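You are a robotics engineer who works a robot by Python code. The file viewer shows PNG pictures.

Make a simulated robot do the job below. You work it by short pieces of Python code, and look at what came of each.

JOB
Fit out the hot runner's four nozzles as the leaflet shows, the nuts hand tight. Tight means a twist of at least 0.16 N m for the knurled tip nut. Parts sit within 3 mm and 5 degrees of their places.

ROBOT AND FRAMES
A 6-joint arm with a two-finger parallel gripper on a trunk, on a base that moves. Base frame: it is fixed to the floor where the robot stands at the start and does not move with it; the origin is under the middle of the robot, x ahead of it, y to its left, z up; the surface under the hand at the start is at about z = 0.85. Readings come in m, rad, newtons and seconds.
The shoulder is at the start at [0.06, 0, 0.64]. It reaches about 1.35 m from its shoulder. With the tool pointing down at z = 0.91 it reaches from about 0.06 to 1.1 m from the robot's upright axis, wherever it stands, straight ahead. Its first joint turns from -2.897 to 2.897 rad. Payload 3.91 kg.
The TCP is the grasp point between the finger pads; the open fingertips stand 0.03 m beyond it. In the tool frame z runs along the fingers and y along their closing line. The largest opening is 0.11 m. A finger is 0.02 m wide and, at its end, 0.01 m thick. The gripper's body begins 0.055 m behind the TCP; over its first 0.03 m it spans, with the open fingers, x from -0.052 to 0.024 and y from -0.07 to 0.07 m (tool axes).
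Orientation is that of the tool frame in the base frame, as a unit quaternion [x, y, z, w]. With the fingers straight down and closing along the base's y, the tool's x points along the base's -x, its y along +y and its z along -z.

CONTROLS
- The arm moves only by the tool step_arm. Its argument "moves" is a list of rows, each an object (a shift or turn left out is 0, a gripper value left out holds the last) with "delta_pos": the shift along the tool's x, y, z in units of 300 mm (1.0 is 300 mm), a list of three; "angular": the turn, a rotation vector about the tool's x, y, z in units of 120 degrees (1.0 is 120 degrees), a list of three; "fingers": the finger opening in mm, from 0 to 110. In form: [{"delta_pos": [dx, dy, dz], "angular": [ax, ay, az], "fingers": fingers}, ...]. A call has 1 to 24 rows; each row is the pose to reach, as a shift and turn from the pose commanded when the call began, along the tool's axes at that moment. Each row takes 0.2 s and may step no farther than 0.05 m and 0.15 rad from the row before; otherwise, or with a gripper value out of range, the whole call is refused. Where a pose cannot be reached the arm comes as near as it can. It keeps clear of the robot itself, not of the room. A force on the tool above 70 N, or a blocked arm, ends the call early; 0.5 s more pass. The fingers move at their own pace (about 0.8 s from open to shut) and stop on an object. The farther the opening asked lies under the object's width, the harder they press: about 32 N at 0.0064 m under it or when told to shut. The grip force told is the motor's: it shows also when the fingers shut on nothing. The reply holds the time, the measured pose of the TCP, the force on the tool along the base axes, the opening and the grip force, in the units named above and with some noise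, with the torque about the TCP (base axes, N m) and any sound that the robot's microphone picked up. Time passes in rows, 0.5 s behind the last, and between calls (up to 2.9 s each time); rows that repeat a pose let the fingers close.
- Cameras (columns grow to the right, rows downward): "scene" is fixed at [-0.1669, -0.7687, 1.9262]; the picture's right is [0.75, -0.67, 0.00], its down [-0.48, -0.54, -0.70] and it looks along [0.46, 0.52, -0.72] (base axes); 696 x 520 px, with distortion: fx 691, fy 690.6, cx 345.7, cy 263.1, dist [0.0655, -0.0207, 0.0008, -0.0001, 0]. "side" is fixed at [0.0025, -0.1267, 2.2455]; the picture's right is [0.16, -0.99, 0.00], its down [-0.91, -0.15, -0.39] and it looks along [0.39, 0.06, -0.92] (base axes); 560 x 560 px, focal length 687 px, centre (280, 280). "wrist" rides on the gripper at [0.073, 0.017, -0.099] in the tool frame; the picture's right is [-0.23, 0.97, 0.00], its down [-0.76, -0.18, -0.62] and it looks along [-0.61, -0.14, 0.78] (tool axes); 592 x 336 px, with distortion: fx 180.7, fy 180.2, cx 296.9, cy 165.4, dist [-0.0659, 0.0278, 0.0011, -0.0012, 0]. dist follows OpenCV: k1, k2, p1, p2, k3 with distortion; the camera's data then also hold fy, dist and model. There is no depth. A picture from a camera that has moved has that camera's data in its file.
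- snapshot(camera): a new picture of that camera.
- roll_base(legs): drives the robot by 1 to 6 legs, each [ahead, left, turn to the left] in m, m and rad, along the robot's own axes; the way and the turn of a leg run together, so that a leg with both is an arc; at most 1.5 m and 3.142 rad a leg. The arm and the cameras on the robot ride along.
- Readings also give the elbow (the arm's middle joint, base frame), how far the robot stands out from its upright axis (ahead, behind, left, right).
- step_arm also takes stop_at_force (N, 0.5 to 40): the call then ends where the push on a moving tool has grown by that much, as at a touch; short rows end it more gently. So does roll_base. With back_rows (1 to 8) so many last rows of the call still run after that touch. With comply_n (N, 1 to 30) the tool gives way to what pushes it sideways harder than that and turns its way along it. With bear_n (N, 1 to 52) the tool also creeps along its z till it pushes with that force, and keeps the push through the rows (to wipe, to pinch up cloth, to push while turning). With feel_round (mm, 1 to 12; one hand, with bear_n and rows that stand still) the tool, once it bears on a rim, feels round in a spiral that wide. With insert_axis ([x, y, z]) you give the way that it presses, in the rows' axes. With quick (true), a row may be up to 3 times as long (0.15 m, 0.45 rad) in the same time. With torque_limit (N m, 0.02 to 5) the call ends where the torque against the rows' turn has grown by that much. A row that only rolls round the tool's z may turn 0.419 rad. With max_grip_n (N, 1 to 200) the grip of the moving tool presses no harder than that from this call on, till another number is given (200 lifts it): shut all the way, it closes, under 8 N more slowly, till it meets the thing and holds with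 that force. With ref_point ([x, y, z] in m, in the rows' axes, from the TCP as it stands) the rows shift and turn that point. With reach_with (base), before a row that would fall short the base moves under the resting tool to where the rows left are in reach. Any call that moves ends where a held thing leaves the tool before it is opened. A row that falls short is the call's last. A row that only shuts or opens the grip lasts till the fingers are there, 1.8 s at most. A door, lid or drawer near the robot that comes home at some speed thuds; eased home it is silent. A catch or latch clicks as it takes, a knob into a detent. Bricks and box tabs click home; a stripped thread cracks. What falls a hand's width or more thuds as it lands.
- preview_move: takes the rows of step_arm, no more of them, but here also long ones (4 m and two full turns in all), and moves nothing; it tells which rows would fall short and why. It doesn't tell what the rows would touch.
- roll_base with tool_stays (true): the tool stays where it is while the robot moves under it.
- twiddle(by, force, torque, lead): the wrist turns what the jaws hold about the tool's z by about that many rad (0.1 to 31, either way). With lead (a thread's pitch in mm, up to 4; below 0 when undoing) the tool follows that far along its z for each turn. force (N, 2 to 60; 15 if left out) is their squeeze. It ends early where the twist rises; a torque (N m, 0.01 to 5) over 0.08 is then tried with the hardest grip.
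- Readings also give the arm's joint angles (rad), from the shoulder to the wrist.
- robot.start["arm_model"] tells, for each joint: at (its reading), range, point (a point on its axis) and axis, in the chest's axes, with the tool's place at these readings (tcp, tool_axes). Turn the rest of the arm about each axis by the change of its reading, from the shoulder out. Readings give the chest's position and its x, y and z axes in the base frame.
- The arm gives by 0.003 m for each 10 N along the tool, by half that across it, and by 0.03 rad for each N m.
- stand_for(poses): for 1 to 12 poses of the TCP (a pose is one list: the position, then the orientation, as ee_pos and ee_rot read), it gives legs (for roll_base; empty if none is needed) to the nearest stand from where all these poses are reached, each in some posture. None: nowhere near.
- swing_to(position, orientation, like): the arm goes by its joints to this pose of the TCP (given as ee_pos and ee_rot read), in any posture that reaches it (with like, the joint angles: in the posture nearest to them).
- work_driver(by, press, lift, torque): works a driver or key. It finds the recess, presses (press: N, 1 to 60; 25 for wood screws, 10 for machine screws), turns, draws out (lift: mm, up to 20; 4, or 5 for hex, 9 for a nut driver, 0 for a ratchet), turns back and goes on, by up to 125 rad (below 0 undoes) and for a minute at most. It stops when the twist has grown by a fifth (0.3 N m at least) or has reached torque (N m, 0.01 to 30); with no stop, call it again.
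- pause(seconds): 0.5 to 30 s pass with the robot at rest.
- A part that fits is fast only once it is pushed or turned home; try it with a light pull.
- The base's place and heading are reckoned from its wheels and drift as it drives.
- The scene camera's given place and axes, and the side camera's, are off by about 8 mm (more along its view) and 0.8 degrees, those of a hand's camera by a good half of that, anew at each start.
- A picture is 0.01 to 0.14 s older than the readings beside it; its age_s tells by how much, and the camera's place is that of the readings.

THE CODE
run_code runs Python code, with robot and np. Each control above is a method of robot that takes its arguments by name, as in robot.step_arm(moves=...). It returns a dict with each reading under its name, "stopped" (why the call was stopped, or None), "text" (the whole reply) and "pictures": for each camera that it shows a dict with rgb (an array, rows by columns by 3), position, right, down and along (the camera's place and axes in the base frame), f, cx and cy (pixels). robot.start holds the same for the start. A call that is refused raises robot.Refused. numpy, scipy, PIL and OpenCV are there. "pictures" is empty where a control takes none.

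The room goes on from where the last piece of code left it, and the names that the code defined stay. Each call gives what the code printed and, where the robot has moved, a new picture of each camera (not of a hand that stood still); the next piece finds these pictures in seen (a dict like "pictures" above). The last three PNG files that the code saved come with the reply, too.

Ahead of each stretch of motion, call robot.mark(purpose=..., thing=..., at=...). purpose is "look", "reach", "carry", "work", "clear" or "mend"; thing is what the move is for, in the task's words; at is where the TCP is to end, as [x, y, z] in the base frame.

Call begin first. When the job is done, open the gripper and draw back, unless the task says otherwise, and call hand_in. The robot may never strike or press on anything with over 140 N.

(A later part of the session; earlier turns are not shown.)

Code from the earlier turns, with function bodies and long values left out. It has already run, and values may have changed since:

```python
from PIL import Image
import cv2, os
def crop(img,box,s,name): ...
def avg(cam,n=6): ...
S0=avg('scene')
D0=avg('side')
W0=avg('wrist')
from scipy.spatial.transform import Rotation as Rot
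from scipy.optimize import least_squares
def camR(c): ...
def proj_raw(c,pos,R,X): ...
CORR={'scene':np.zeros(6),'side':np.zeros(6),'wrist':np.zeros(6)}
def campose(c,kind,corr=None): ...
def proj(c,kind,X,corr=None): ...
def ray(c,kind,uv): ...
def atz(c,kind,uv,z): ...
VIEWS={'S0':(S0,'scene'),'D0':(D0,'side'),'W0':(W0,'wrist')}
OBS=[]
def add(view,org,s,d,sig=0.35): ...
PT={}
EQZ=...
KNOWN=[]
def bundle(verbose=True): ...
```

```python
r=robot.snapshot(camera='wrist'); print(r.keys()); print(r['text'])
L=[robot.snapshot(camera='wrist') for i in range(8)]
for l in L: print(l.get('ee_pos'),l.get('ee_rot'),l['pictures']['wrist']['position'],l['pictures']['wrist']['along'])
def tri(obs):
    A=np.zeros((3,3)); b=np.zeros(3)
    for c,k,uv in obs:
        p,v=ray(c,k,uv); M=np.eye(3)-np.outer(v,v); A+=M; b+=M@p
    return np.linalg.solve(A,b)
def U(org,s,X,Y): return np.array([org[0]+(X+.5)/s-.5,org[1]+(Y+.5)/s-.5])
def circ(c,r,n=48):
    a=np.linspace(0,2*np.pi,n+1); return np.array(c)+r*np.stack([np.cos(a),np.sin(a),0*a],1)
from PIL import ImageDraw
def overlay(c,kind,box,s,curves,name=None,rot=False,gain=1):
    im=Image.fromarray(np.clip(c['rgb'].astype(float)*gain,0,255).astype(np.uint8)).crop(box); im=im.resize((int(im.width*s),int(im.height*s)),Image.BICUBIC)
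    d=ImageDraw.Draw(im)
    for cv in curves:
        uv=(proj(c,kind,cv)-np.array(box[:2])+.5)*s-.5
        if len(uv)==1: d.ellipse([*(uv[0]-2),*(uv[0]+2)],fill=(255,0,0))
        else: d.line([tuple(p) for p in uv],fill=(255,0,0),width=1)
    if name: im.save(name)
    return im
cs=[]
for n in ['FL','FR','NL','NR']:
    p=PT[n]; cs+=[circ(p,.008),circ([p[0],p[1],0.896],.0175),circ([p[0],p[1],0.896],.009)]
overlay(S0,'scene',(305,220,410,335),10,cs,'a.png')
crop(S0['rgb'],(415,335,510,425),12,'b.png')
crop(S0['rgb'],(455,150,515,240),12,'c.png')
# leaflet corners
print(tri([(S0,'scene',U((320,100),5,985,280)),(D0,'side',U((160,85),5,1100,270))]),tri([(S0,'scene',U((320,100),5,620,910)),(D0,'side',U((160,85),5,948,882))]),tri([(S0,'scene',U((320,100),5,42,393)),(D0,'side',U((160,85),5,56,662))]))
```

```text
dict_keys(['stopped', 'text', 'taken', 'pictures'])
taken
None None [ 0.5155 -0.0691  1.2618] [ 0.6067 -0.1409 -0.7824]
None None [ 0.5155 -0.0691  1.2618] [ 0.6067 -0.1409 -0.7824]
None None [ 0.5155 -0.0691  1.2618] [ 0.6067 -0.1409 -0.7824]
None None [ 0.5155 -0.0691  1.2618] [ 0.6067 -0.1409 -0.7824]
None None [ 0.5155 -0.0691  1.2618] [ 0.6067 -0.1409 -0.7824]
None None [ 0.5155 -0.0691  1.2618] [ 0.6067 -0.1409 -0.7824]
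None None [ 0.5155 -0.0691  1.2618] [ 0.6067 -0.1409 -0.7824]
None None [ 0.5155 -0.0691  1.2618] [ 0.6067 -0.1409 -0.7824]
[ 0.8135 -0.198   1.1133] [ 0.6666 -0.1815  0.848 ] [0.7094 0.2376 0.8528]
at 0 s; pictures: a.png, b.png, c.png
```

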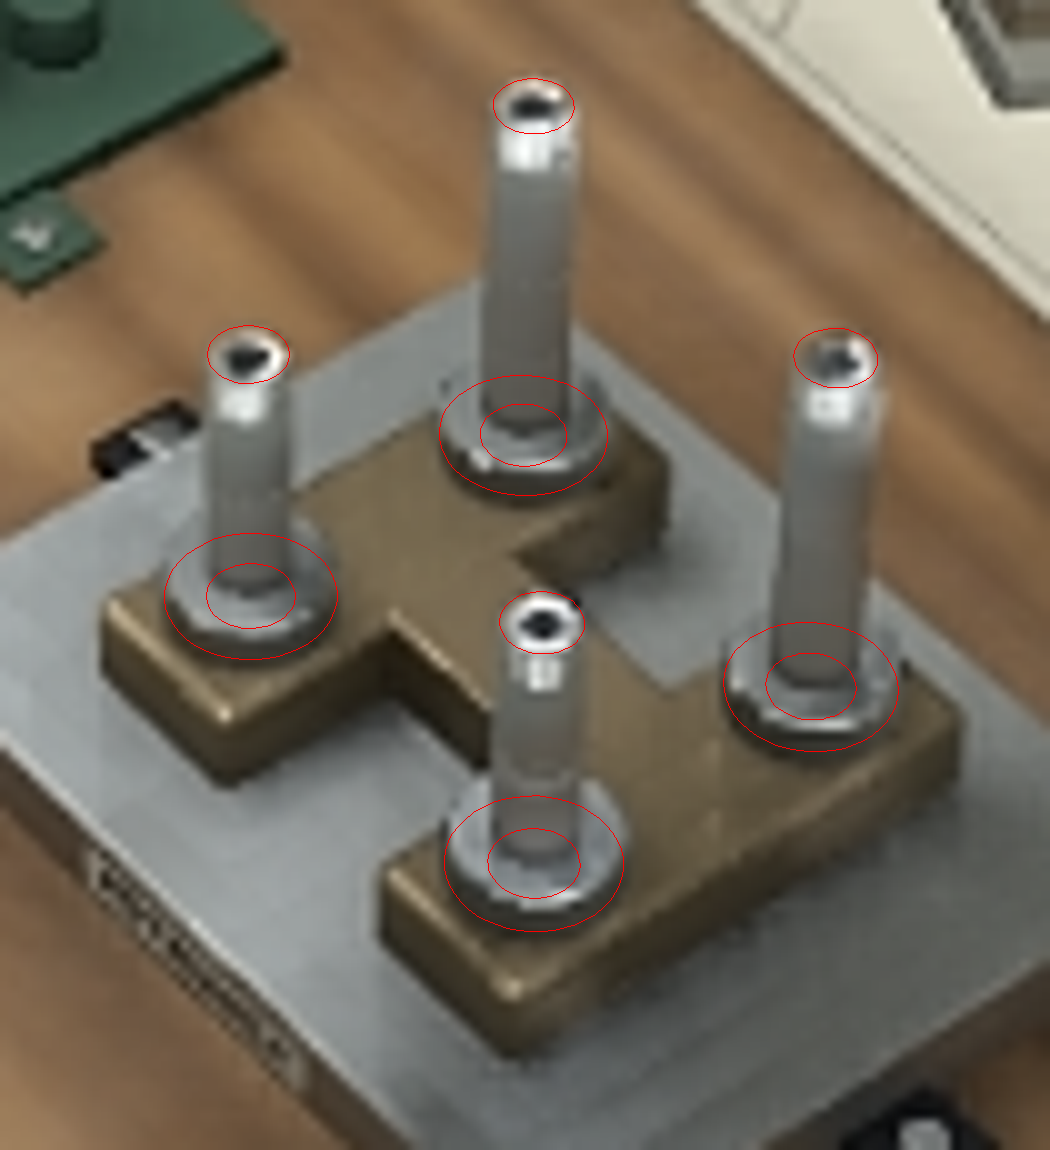

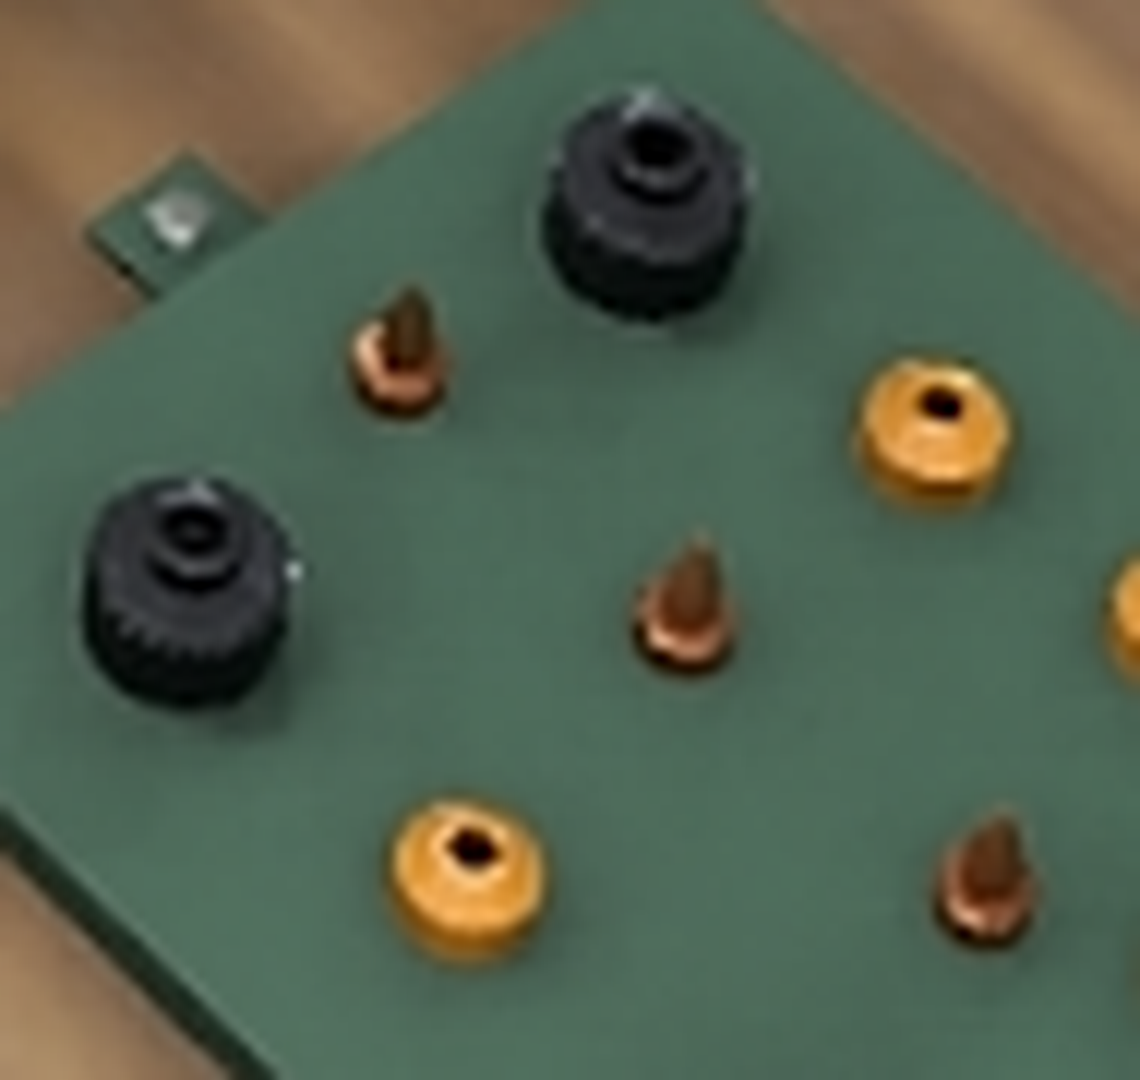

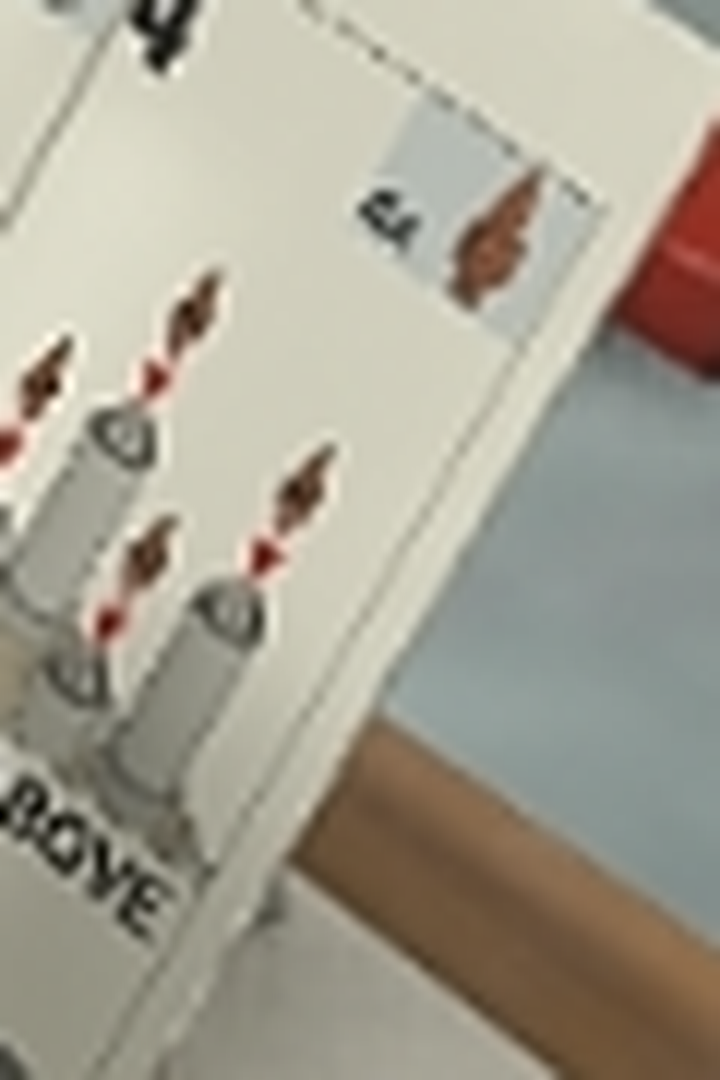

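```python
R0=np.diag([-1.,1,-1])
def Ry(deg): return Rot.from_euler('z',deg,degrees=True).as_matrix()@R0
def meas(r): return np.array(r['ee_pos'],float),Rot.from_quat(r['ee_rot']).as_matrix()
class St: pass
st=St(); st.p,st.R=meas(robot.start); st.f=110.; st.last=robot.start
def tilt(R):
    z=R[:,2]; return np.degrees([z[0],z[1]]).round(2), round(np.degrees(np.arctan2(-R[0,1],R[1,1])),2)
def rep(r,tag=''):
    p,R=meas(r)
    print(tag,'t=%.1f'%r['time_s'],'pos',p,'err',((p-st.p)*1000).round(1),'tilt/yaw',*tilt(R),'F',r['contact_force'],'T',r['torque'],'open',r['opening'],'gf',r['grasp_force'],'stop',r['stopped'])
    ex=[l for l in r['text'].split('\n') if not l.startswith(('time_s','ee_','contact_f','torque:','opening','grasp_f','joint a','elbow','robot x','stands out','chest'))]
    if ex: print('   ',ex)
def rows_for(poses):
    out=[]
    for p,R,f in poses:
        d=dict(delta_pos=(st.R.T@(np.array(p)-st.p)/0.3).tolist(),angular=(Rot.from_matrix(st.R.T@R).as_rotvec()/np.radians(120)).tolist())
        if f is not None: d['fingers']=float(f)
        out.append(d)
    return out
def send(poses,tag='',resync=False,**kw):
    r=robot.step_arm(moves=rows_for(poses),**kw)
    st.p,st.R=np.array(poses[-1][0],float),poses[-1][1]
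    fs=[q[2] for q in poses if q[2] is not None]
    if fs: st.f=fs[-1]
    st.last=r; rep(r,tag)
    if r['stopped'] or resync: st.p,st.R=meas(r)
    return r
def rounded(pts,rad):
    pts=[np.array(p,float) for p in pts]; out=[pts[0]]
    for i in range(1,len(pts)-1):
        a,b,c=pts[i-1:i+2]; la,lc=np.linalg.norm(a-b),np.linalg.norm(c-b)
        ra=min(rad,la*(1 if i==1 else .5)); rc=min(rad,lc*(1 if i==len(pts)-2 else .5))
        A=b+(a-b)/la*ra; C=b+(c-b)/lc*rc
        for t in np.linspace(0,1,15): out.append((1-t)**2*A+2*t*(1-t)*b+t*t*C)
    out.append(pts[-1]); return np.array(out)
def plan(pts,R=None,f=None,v=0.045,rad=0.04,acc=0.014,turn=(0,1),fr=(0,1),hold=0):
    R=st.R if R is None else R
    C=rounded([st.p]+list(pts),rad); s=np.r_[0,np.cumsum(np.linalg.norm(np.diff(C,axis=0),axis=1))]; L=s[-1]
    rv=Rot.from_matrix(st.R.T@R).as_rotvec(); ang=np.linalg.norm(rv)
    for n in range(1,25-hold):
        w=np.array([min(v,acc*(i+.6),acc*(n-i-.4)) for i in range(n)])
        u=np.cumsum(w)/w.sum(); a=np.clip((u-turn[0])/(turn[1]-turn[0]),0,1)
        if w.sum()>=L and np.diff(np.r_[0,a]).max()*ang<0.14: break
    else: raise Exception('too long')
    out=[]
    for ui,ai in zip(u,a):
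        p=np.array([np.interp(ui*L,s,C[:,k]) for k in range(3)])
        fi=None if f is None else (f if ui>=fr[0] else None)
        out.append((p,st.R@Rot.from_rotvec(rv*ai).as_matrix(),fi))
    return out+[out[-1]]*hold
def go(pts,R=None,f=None,tag='',kw={},**k): return send(plan(pts,R,f,**k),tag,**kw)
def look(name,n=4):
    c=avg('wrist',n); VIEWS[name]=(c,'wrist'); return c
robot.mark(purpose='reach',thing='long heater coil',at=[0.49,0.145,0.94])
r=go([[0.515,0.01,1.095]],Ry(0),f=44,hold=1)
W1=look('W1'); print(W1['position'],r['pictures'].keys())
crop(W1['rgb'],(60,0,330,170),5,'a.png'); crop(W1['rgb'],(320,0,592,170),5,'b.png')
```

```text
t=2.8 pos [0.5151 0.0087 1.0967] err [ 0.1 -1.3  1.7] tilt/yaw [-0.11 -0.11] 0.11 F [0.6, -1.0, -0.4] T [-0.04, 0.01, 0.0] open 0.044 gf 0.0 stop None
    ["joints allow a turn about the tool's z of: [2.967, -2.967]"]
[0.4423 0.0252 1.1962] dict_keys([])
at 3 s; pictures: scene, wrist, side, a.png, b.png
```

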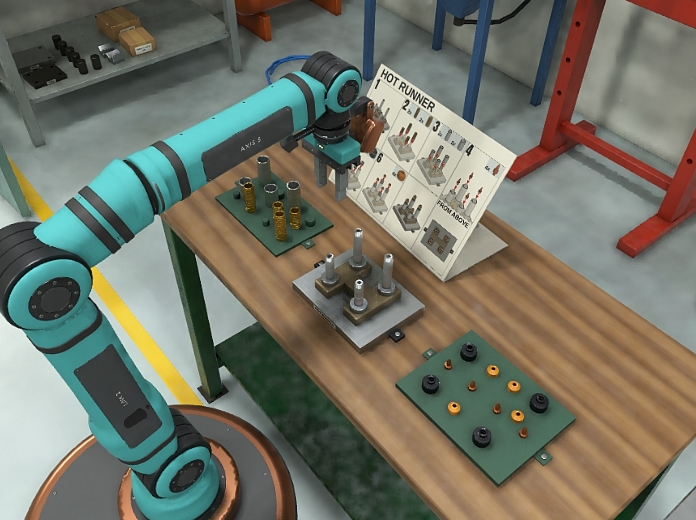

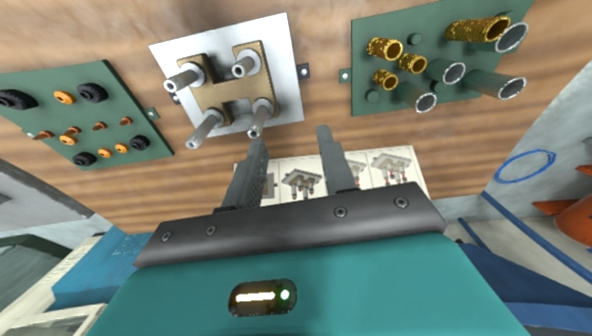

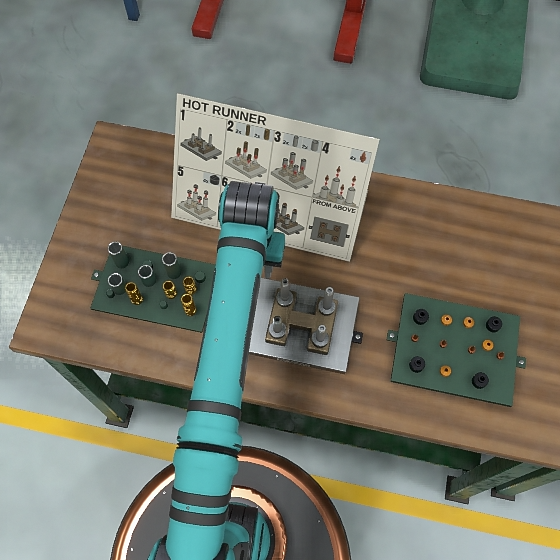

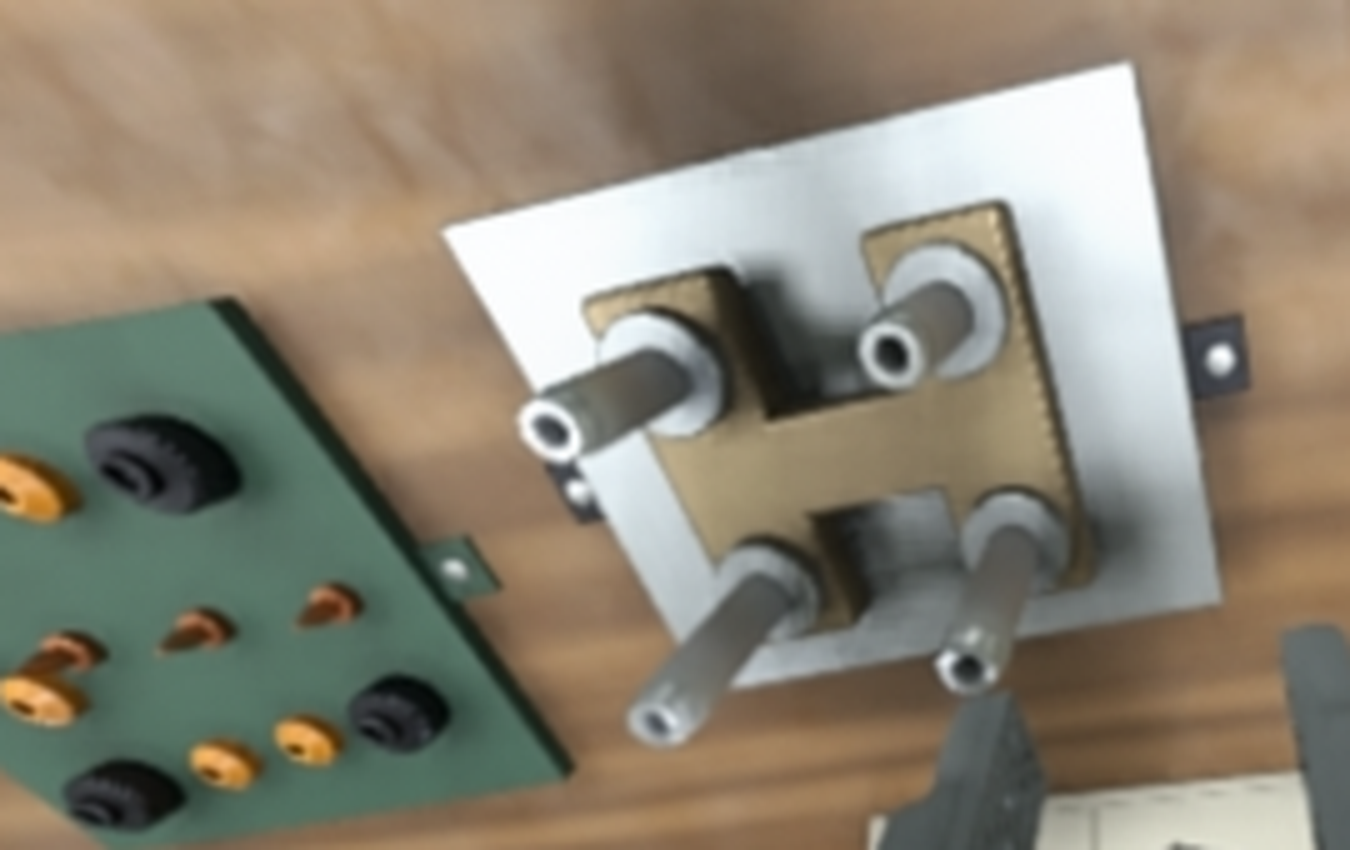

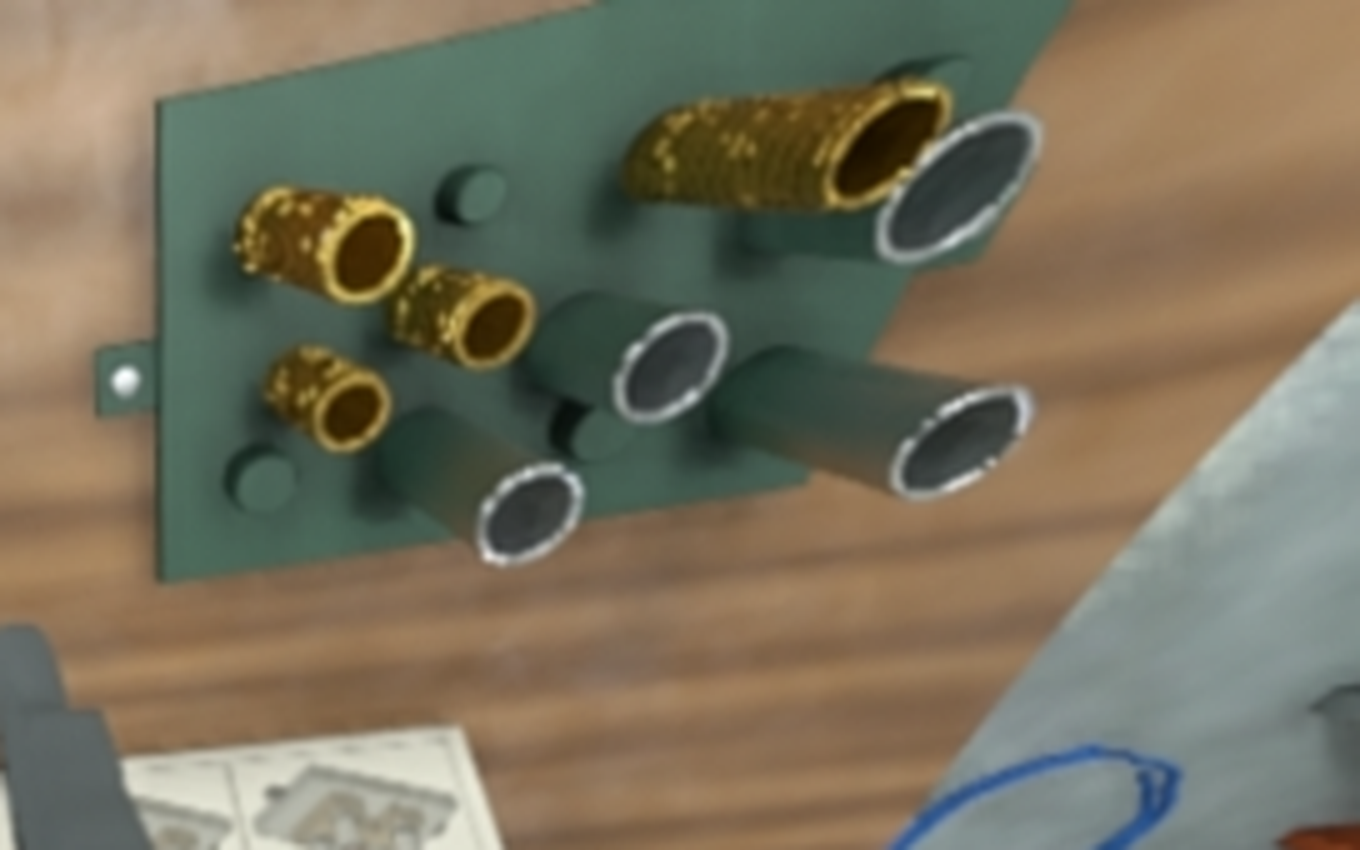

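```python
for c,rr in [(W0,robot.start),(W1,r)]:
    p,R=meas(rr); print(R.T@(c['position']-p), (R.T@camR(c)).round(4).tolist())
add('W1',(60,0),5,dict(NR=(549,429),NL=(891,355),FR=(656,721),FL=(967,667),Pnr=(443,232),Pnl=(1131,62),Pfl=(1221,602),bML=(1219,358),bRL=(454,569),Rnl=(211,299),Rfl=(565,776),N1=(371,720),N2=(118,474),C1=(298,747),C2=(212,772),N3=(89,813)),0.35)
add('W1',(320,0),5,dict(H4=(368,251),H2=(495,323),H3=(352,411),H1=(889,146),S2=(959,187),S3=(671,367),S4=(530,514),S1=(961,442),bLR=(125,380),Lnr=(161,102),Lfr=(162,582),Lfl=(808,484)),0.35)
add('W0',(0,0),3,dict(Pfl=(1028,186),bML=(1043,19)),0.5)
D1=avg('side'); VIEWS['D1']=(D1,'side'); S1_=avg('scene')
EQZ[10]=['Pnr','Pfr','Pnl','Pfl']; EQZ[8].append('Lfl'); EQZ.append(['bML','bMR'])
add('S0',(205,145),5,dict(Pnl=(438,685)))
bundle()
crop(D1['rgb'],(220,115,385,260),8,'a.png'); crop(S1_['rgb'],(380,90,520,240),8,'b.png'); crop(D1['rgb'],(250,275,360,380),9,'c.png')
```

```text
[ 0.0718  0.0158 -0.099 ] [[-0.2298, -0.7612, -0.6064], [0.9732, -0.1819, -0.1405], [-0.0033, -0.6225, 0.7826]]
[ 0.073   0.0164 -0.0994] [[-0.2299, -0.7599, -0.608], [0.9732, -0.1812, -0.1416], [-0.0026, -0.6243, 0.7812]]
scene [ 0.0066  0.0038  0.012   0.0045  0.0101 -0.0003]
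side [-0.0014 -0.003   0.0002 -0.0028  0.0027  0.001 ]
wrist [ 0.0003 -0.0011 -0.009   0.0048  0.0017  0.0027]
S0 rms 0.17 []
D0 rms 0.16 []
W0 rms 0.32 [('N3', [-1.1, 1.0])]
W1 rms 0.28 [('N1', [0.3, 1.8])]
C1 [ 0.5494 -0.3985  0.8781] [4.4 3.7 5.7]
C2 [ 0.551  -0.4453  0.8782] [4.5 3.8 5.7]
C3 [ 0.5065 -0.4872  0.8782] [4.4 3.9 5.7]
C4 [ 0.4372 -0.4036  0.8781] [4.2 3.6 5.7]
FL [ 0.5311 -0.0527  0.9936] [4.2 2.9 5.2]
FR [ 0.5262 -0.1419  0.9936] [4.2 2.9 5.2]
H1 [0.4927 0.2635 0.935 ] [4.5 3.5 5.6]
H2 [0.5168 0.1925 0.9118] [4.5 3.3 5.7]
H3 [0.533  0.1526 0.9119] [4.5 3.2 5.7]
H4 [0.4856 0.1439 0.935 ] [4.4 3.1 5.6]
Lfl [0.6165 0.3514 0.8594] [5.1 4.  5.9]
Lfr [0.6018 0.1032 0.8594] [4.7 3.2 5.9]
Lnl [0.4588 0.3583 0.8594] [4.7 3.8 5.9]
Lnr [0.4452 0.112  0.8595] [4.3 3.1 5.9]
N1 [ 0.5449 -0.3427  0.8916] [4.4 3.5 5.6]
N2 [ 0.4398 -0.3444  0.8917] [4.2 3.4 5.6]
N3 [ 0.5529 -0.4972  0.8914] [4.5 4.  5.6]
N4 [ 0.426  -0.4744  0.8917] [4.2 3.8 5.6]
NL [ 0.4601 -0.0489  0.9692] [4.1 2.9 5.3]
NR [ 0.4545 -0.1389  0.9691] [4.1 2.9 5.3]
Pfl [0.5823 0.008  0.8728] [4.6 3.1 5.7]
Pfr [ 0.57   -0.2099  0.8728] [4.5 3.2 5.7]
Pnl [0.4148 0.0175 0.8728] [4.2 3.  5.7]
Pnr [ 0.4033 -0.2011  0.8728] [4.1 3.1 5.6]
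Rfl [ 0.5994 -0.3065  0.8631] [4.6 3.5 5.7]
Rfr [ 0.5862 -0.5546  0.863 ] [4.7 4.3 5.7]
Rnl [ 0.4017 -0.2959  0.8628] [4.1 3.3 5.7]
Rnr [ 0.3877 -0.5434  0.863 ] [4.2 4.  5.7]
S1 [0.5743 0.3176 0.9343] [4.8 3.7 5.6]
S2 [0.5128 0.3072 0.9101] [4.6 3.6 5.7]
S3 [0.5415 0.2486 0.9101] [4.6 3.4 5.7]
S4 [0.568  0.1992 0.9344] [4.6 3.3 5.6]
bLR [0.522  0.0947 0.8598] [4.5 3.1 5.7]
bML [0.4985 0.0256 0.8638] [4.4 3.  5.8]
bMR [ 0.4847 -0.2171  0.8638] [4.3 3.2 5.8]
bRL [ 0.5003 -0.2888  0.8599] [4.3 3.3 5.7]
bRR [ 0.4848 -0.5615  0.8599] [4.4 4.2 5.7]
at 3 s; pictures: a.png, b.png, c.png
```

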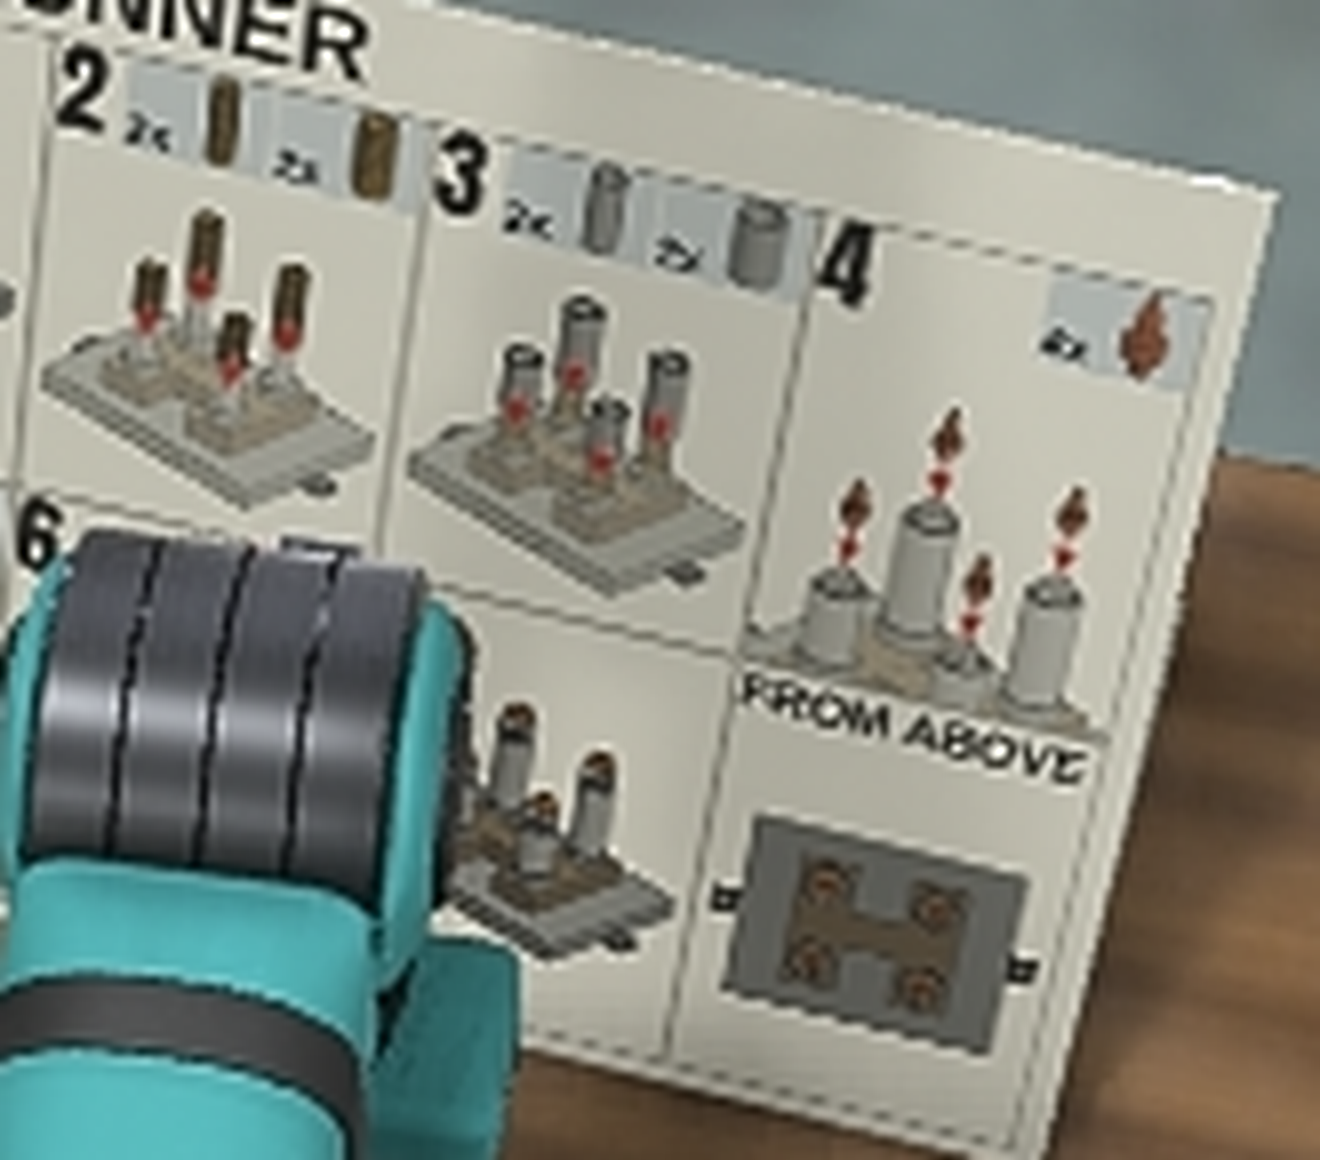

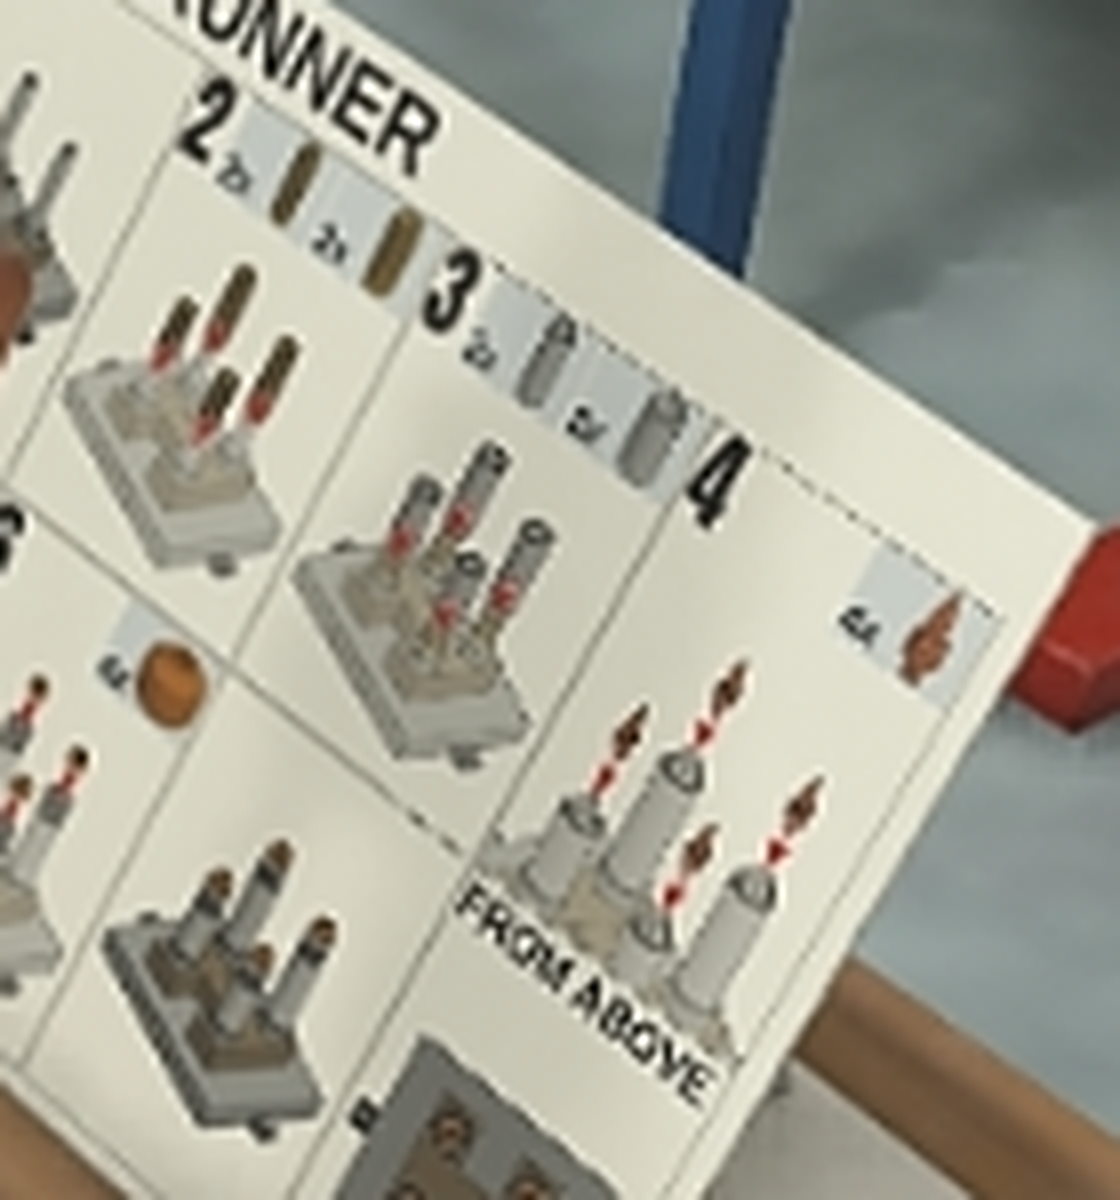

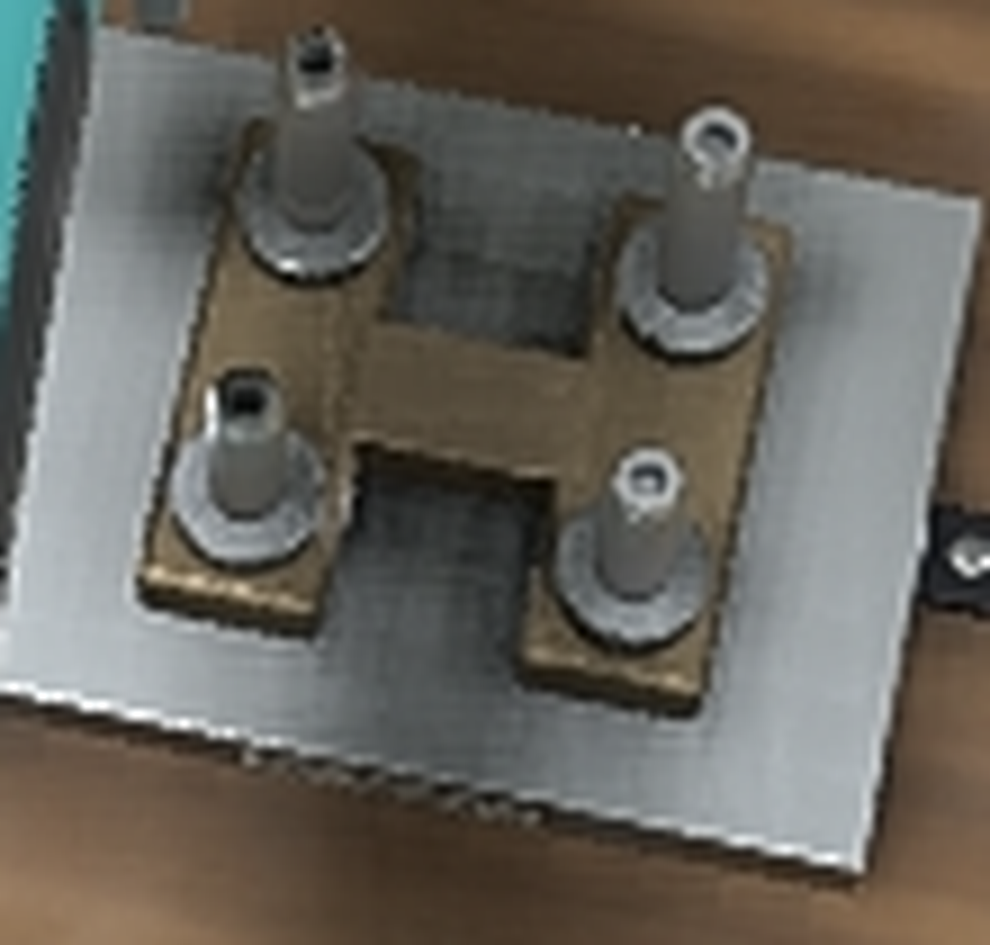

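```python
TC=[]  # samples of tool->camera
def note_tc(c,rr):
    p,R=meas(rr); TC.append((R.T@(c['position']-p),Rot.from_matrix(R.T@camR(c))))
note_tc(W0,robot.start); note_tc(W1,r)
def tc(): return np.mean([t[0] for t in TC],0),Rot.concatenate([t[1] for t in TC]).mean().as_matrix()
def toolpose(c):
    t,Q=tc(); R=camR(c)@Q.T; return c['position']-R@t,R
def fingerbox(c,w):
    p,R=toolpose(c); out=[]
    for s in(1,-1):
        y0=s*w/2; y1=s*(w/2+.01)
        out+=[p+np.array([[.01,y0,-.05],[.01,y0,.03],[-.01,y0,.03],[-.01,y0,-.05]])@R.T, p+np.array([[.01,y0,.03],[.01,y1,.03],[.01,y1,0.0]])@R.T]
    return out
overlay(W1,'wrist',(205,110,375,225),8,fingerbox(W1,.044),'a.png',gain=1.4)
overlay(W0,'wrist',(160,105,450,235),5,fingerbox(W0,.110),'b.png',gain=1.4)
crop(S1_['rgb'],(270,100,400,210),9,'c.png')
```

```text
at 3 s; pictures: a.png, b.png, c.png
```

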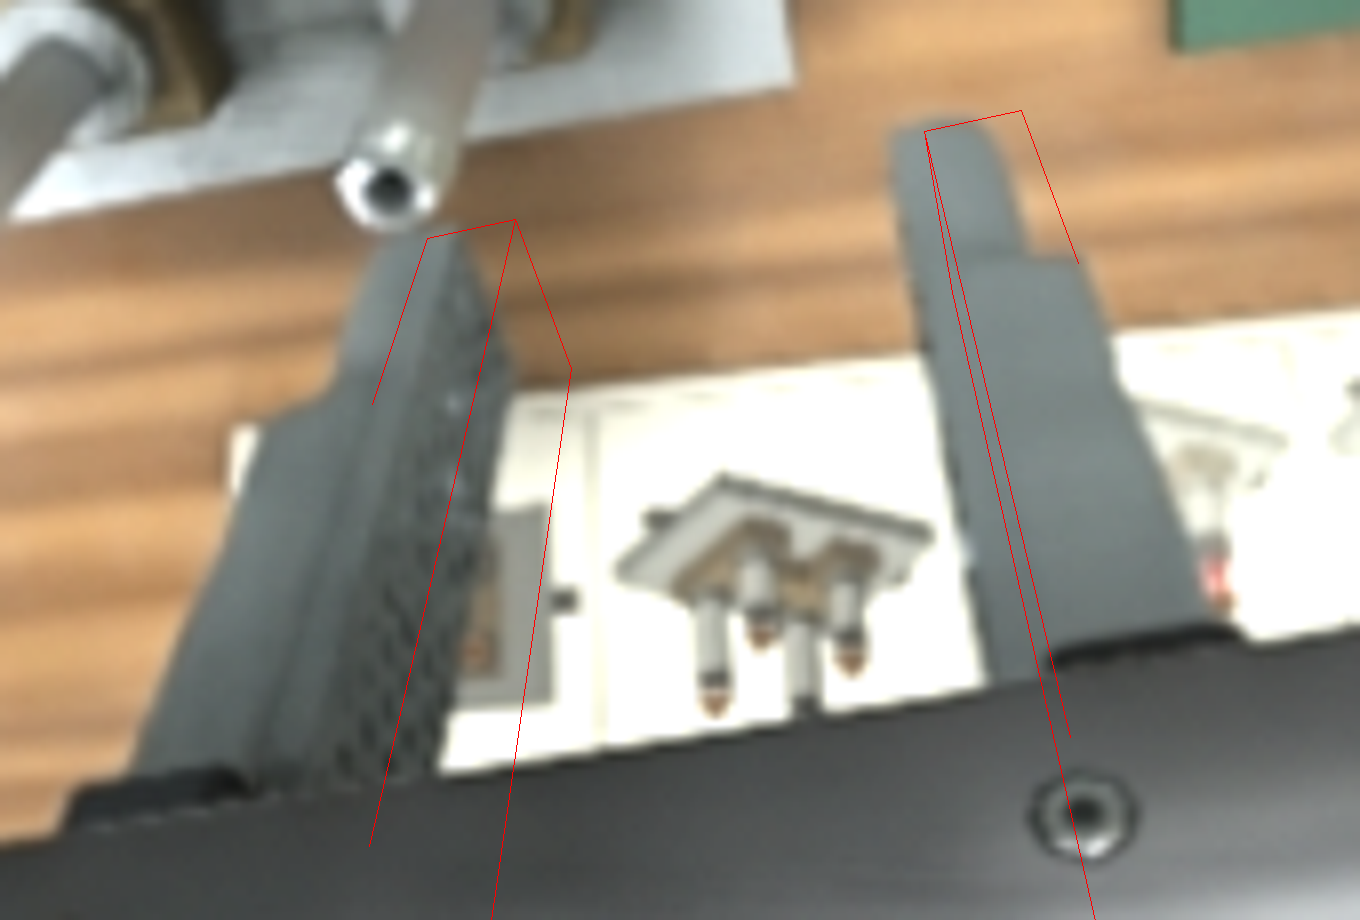

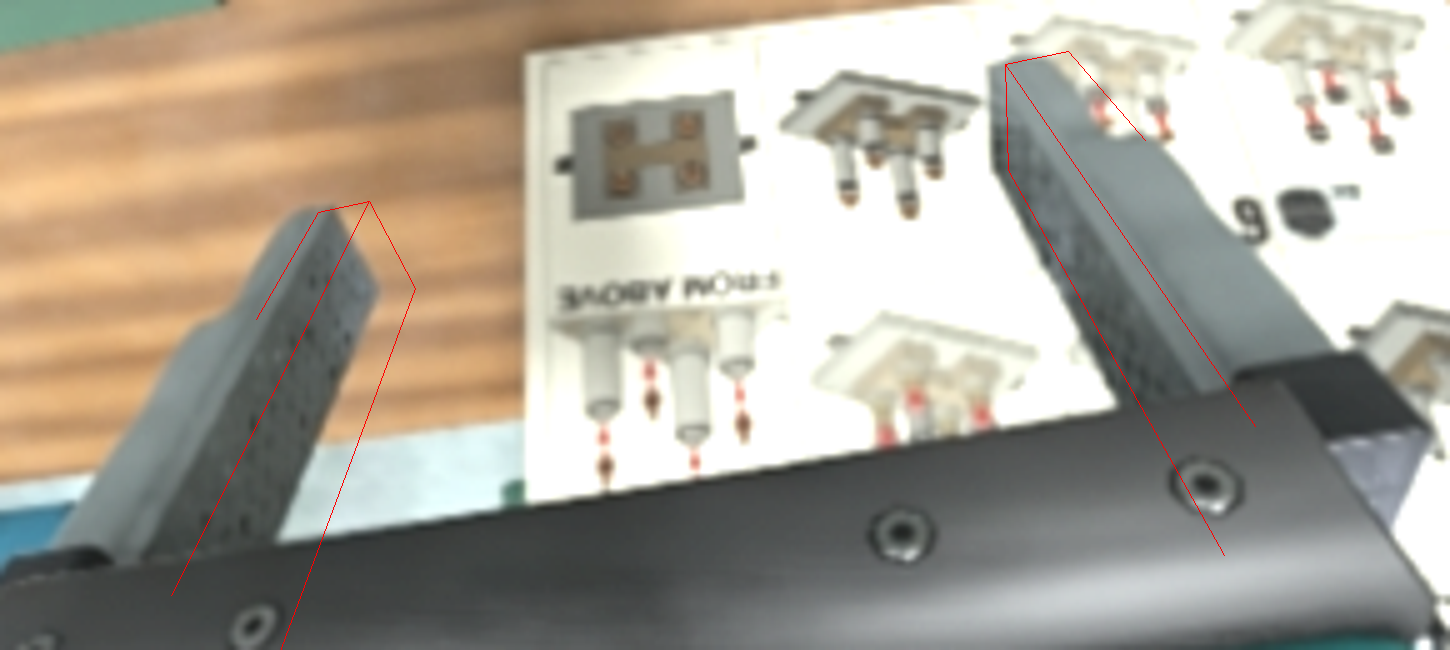

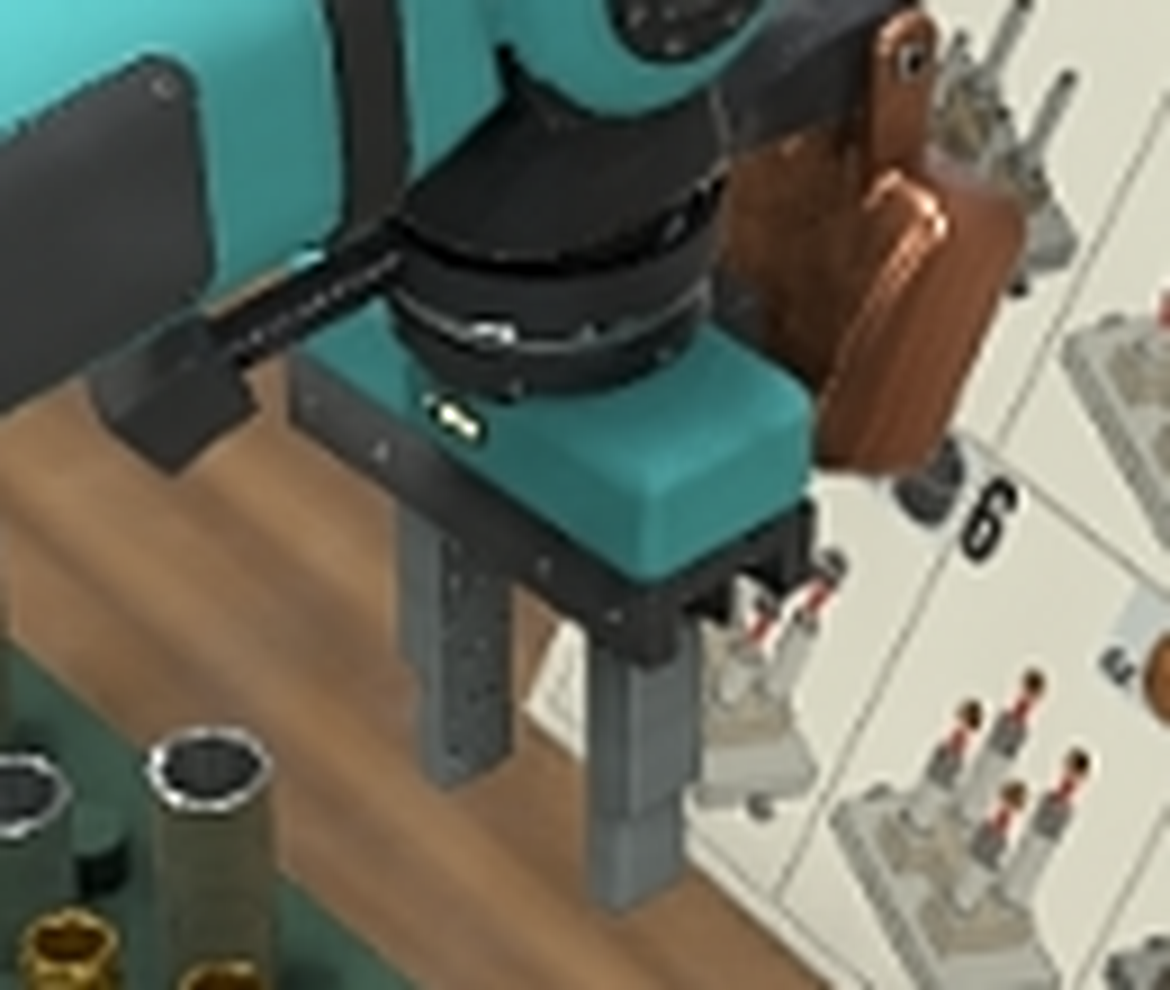

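```python
FING=[((.01,.022,.03),U((205,110),8,886,133)),((.01,-.022,.03),U((205,110),8,458,226)),((-.01,-.022,.03),U((205,110),8,517,368)),
((.01,.055,.03),U((160,105),5,988,67)),((-.01,.055,.03),U((160,105),5,994,166)),((.01,-.055,.03),U((160,105),5,334,203)),((-.01,-.055,.03),U((160,105),5,379,290))]
def toolcam():
    t,Q=tc(); c={k:W0[k] for k in('f','fy','cx','cy','dist')}; c.update(position=t,right=Q[:,0],down=Q[:,1],along=Q[:,2]); return c
def bundle(verbose=True,show=None):
    names=sorted({o[1] for o in OBS}); wv=sorted({o[0] for o in OBS if VIEWS[o[0]][1]=='wrist'})
    for n in names:
        if n not in PT:
            o=[o for o in OBS if o[1]==n][0]; PT[n]=atz(*VIEWS[o[0]],o[2],0.88)
    kinds=['scene','side','wrist']; ix={n:i for i,n in enumerate(names)}
    x0=np.concatenate([CORR[k] for k in kinds]+[np.zeros(6*len(wv))]+[PT[n] for n in names]); off=18+6*len(wv)
    byv={}
    for o in OBS: byv.setdefault(o[0],[]).append(o)
    byv={v:(np.array([ix[o[1]] for o in L]),np.array([o[2] for o in L]),np.array([o[3] for o in L])) for v,L in byv.items()}
    T=toolcam(); FX=np.array([f[0] for f in FING]); FU=np.array([f[1] for f in FING])
    def res(x,split=False):
        X=x[off:].reshape(-1,3); r=[]; D={}
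        for v,(ii,uv,sg) in byv.items():
            c,k=VIEWS[v]; co=x[6*kinds.index(k):6*kinds.index(k)+6]
            if k=='wrist': j=wv.index(v); co=co+x[18+6*j:24+6*j]
            e=proj(c,k,X[ii],co)-uv; D[v]=e; r.append((e/sg[:,None]).ravel())
        ef=proj(T,'wrist',FX,x[12:18])-FU
        if split: return D,ef
        r.append(ef.ravel()/0.7)
        r.append(x[:18]/np.array([.005,.005,.009,.009,.009,.009]*2+[.004,.004,.006,.006,.006,.006]))
        r.append(x[18:off]/np.tile([.0003]*3+[.001]*3,len(wv)))
        for g in EQZ:
            g=[n for n in g if n in ix]
            if len(g)>1:
                z=X[[ix[n] for n in g],2]; r.append((z-z.mean())/0.0003)
        for n,p,s in KNOWN:
            if n in ix: r.append(np.nan_to_num(X[ix[n]]-np.array(p,float))/s)
        r.append((X[:,2]-0.88)/0.2)
        return np.concatenate(r)
    s=least_squares(res,x0,x_scale=0.001,loss='soft_l1',f_scale=2.0)
    for i,k in enumerate(kinds): CORR[k]=s.x[6*i:6*i+6]
    cov=np.linalg.inv(s.jac.T@s.jac); sd=np.sqrt(np.diag(cov))
    for n in names: PT[n]=s.x[off+3*ix[n]:off+3*ix[n]+3]
    if verbose:
        for k in kinds: print(k,CORR[k])
        D,ef=res(s.x,True); print('fing',ef.round(1).tolist())
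        for v,e in D.items():
            print(v,'rms %.2f'%np.sqrt((e**2).mean()),[(names[i],e[j].round(1).tolist()) for j,i in enumerate(byv[v][0]) if np.abs(e[j]).max()>1.0], s.x[18+6*wv.index(v):24+6*wv.index(v)]*1000 if v in wv else '')
        for n in (show or names): print(n,PT[n],(sd[off+3*ix[n]:off+3*ix[n]+3]*1000).round(1))
add('D1',(250,275),9,dict(FL=(316,60),NL=(243,402),NR=(648,480),FR=(717,139)))
bundle(show=['FL','FR','NL','NR','H1','H2','H3','H4','Lnr','Rnl','Pnl'])
print(toolpose(W1)[0],toolpose(W0)[0])
```

```text
scene [ 0.0085  0.0041  0.0192  0.0052  0.0087 -0.0022]
side [-0.0026 -0.0065  0.006  -0.0038  0.001  -0.001 ]
wrist [ 0.0047 -0.0022 -0.004   0.0041  0.0036  0.0014]
fing [[-0.3, -0.4], [0.5, -0.7], [0.8, 0.7], [-0.1, -1.0], [-0.6, 1.1], [-0.5, 0.0], [0.5, 0.6]]
S0 rms 0.17 [] 
D0 rms 0.16 [] 
W0 rms 0.33 [('N3', [-1.2, 1.1])] [-0.1033  0.1223 -0.1354 -0.0299 -0.8705 -0.5038]
W1 rms 0.28 [('N1', [0.3, 1.8])] [ 0.098  -0.1412  0.097   0.2085  0.9078  0.6659]
D1 rms 0.33 [] 
FL [ 0.5347 -0.0487  0.989 ] [0.8 0.6 1.4]
FR [ 0.53  -0.138  0.989] [0.8 0.8 1.4]
NL [ 0.4635 -0.0449  0.9645] [0.7 0.6 1.5]
NR [ 0.4583 -0.1349  0.9645] [0.8 0.9 1.5]
H1 [0.4956 0.2676 0.9305] [1.2 1.6 1.9]
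H2 [0.5199 0.1966 0.9073] [1.2 1.3 2. ]
H3 [0.5362 0.1568 0.9073] [1.1 1.1 2. ]
H4 [0.4888 0.1479 0.9305] [1.  1.  1.9]
Lnr [0.4486 0.1159 0.8549] [1.  1.  2.1]
Rnl [ 0.4059 -0.2921  0.8582] [1.2 1.5 1.9]
Pnl [0.4183 0.0214 0.8682] [0.9 0.8 1.9]
[0.5146 0.0089 1.097 ] [ 0.5878 -0.0852  1.1625]
at 3 s; pictures: none, as the robot has not moved
```

```python
def look(name,n=3):
    c=avg('wrist',n); VIEWS[name]=(c,'wrist'); note_tc(c,st.last)
    p,R=toolpose(c); print(name,'tool',p,'cmd err',((p-st.p)*1000).round(1),tilt(R)); return c
h=PT['H4']
r=go([[h[0],h[1]-0.02,1.02],[h[0],h[1],0.985]],Ry(0),hold=1)
W2=look('W2')
cs=[circ(PT[n],.0125) for n in['H1','H2','H3','H4']]+[circ(PT[n],.015) for n in['S1','S2','S3','S4']]+[circ(PT[n],.008) for n in['FL','FR','NL','NR']]
overlay(W2,'wrist',(220,0,520,200),5,cs,'a.png'); overlay(W2,'wrist',(0,0,260,220),5,cs,'b.png')
```

```text
t=4.9 pos [0.4882 0.1486 0.9869] err [-0.6  0.7  1.9] tilt/yaw [-0.11 -0.23] 0.11 F [0.4, -0.8, -0.1] T [-0.02, 0.0, 0.01] open 0.044 gf 0.0 stop None
    ["joints allow a turn about the tool's z of: [2.618, -3.316]"]
W2 tool [0.4871 0.1482 0.986 ] cmd err [-1.7  0.3  1. ] (array([-0.15, -0.19]), np.float64(0.17))
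at 5 s; pictures: scene, wrist, side, a.png, b.png
```

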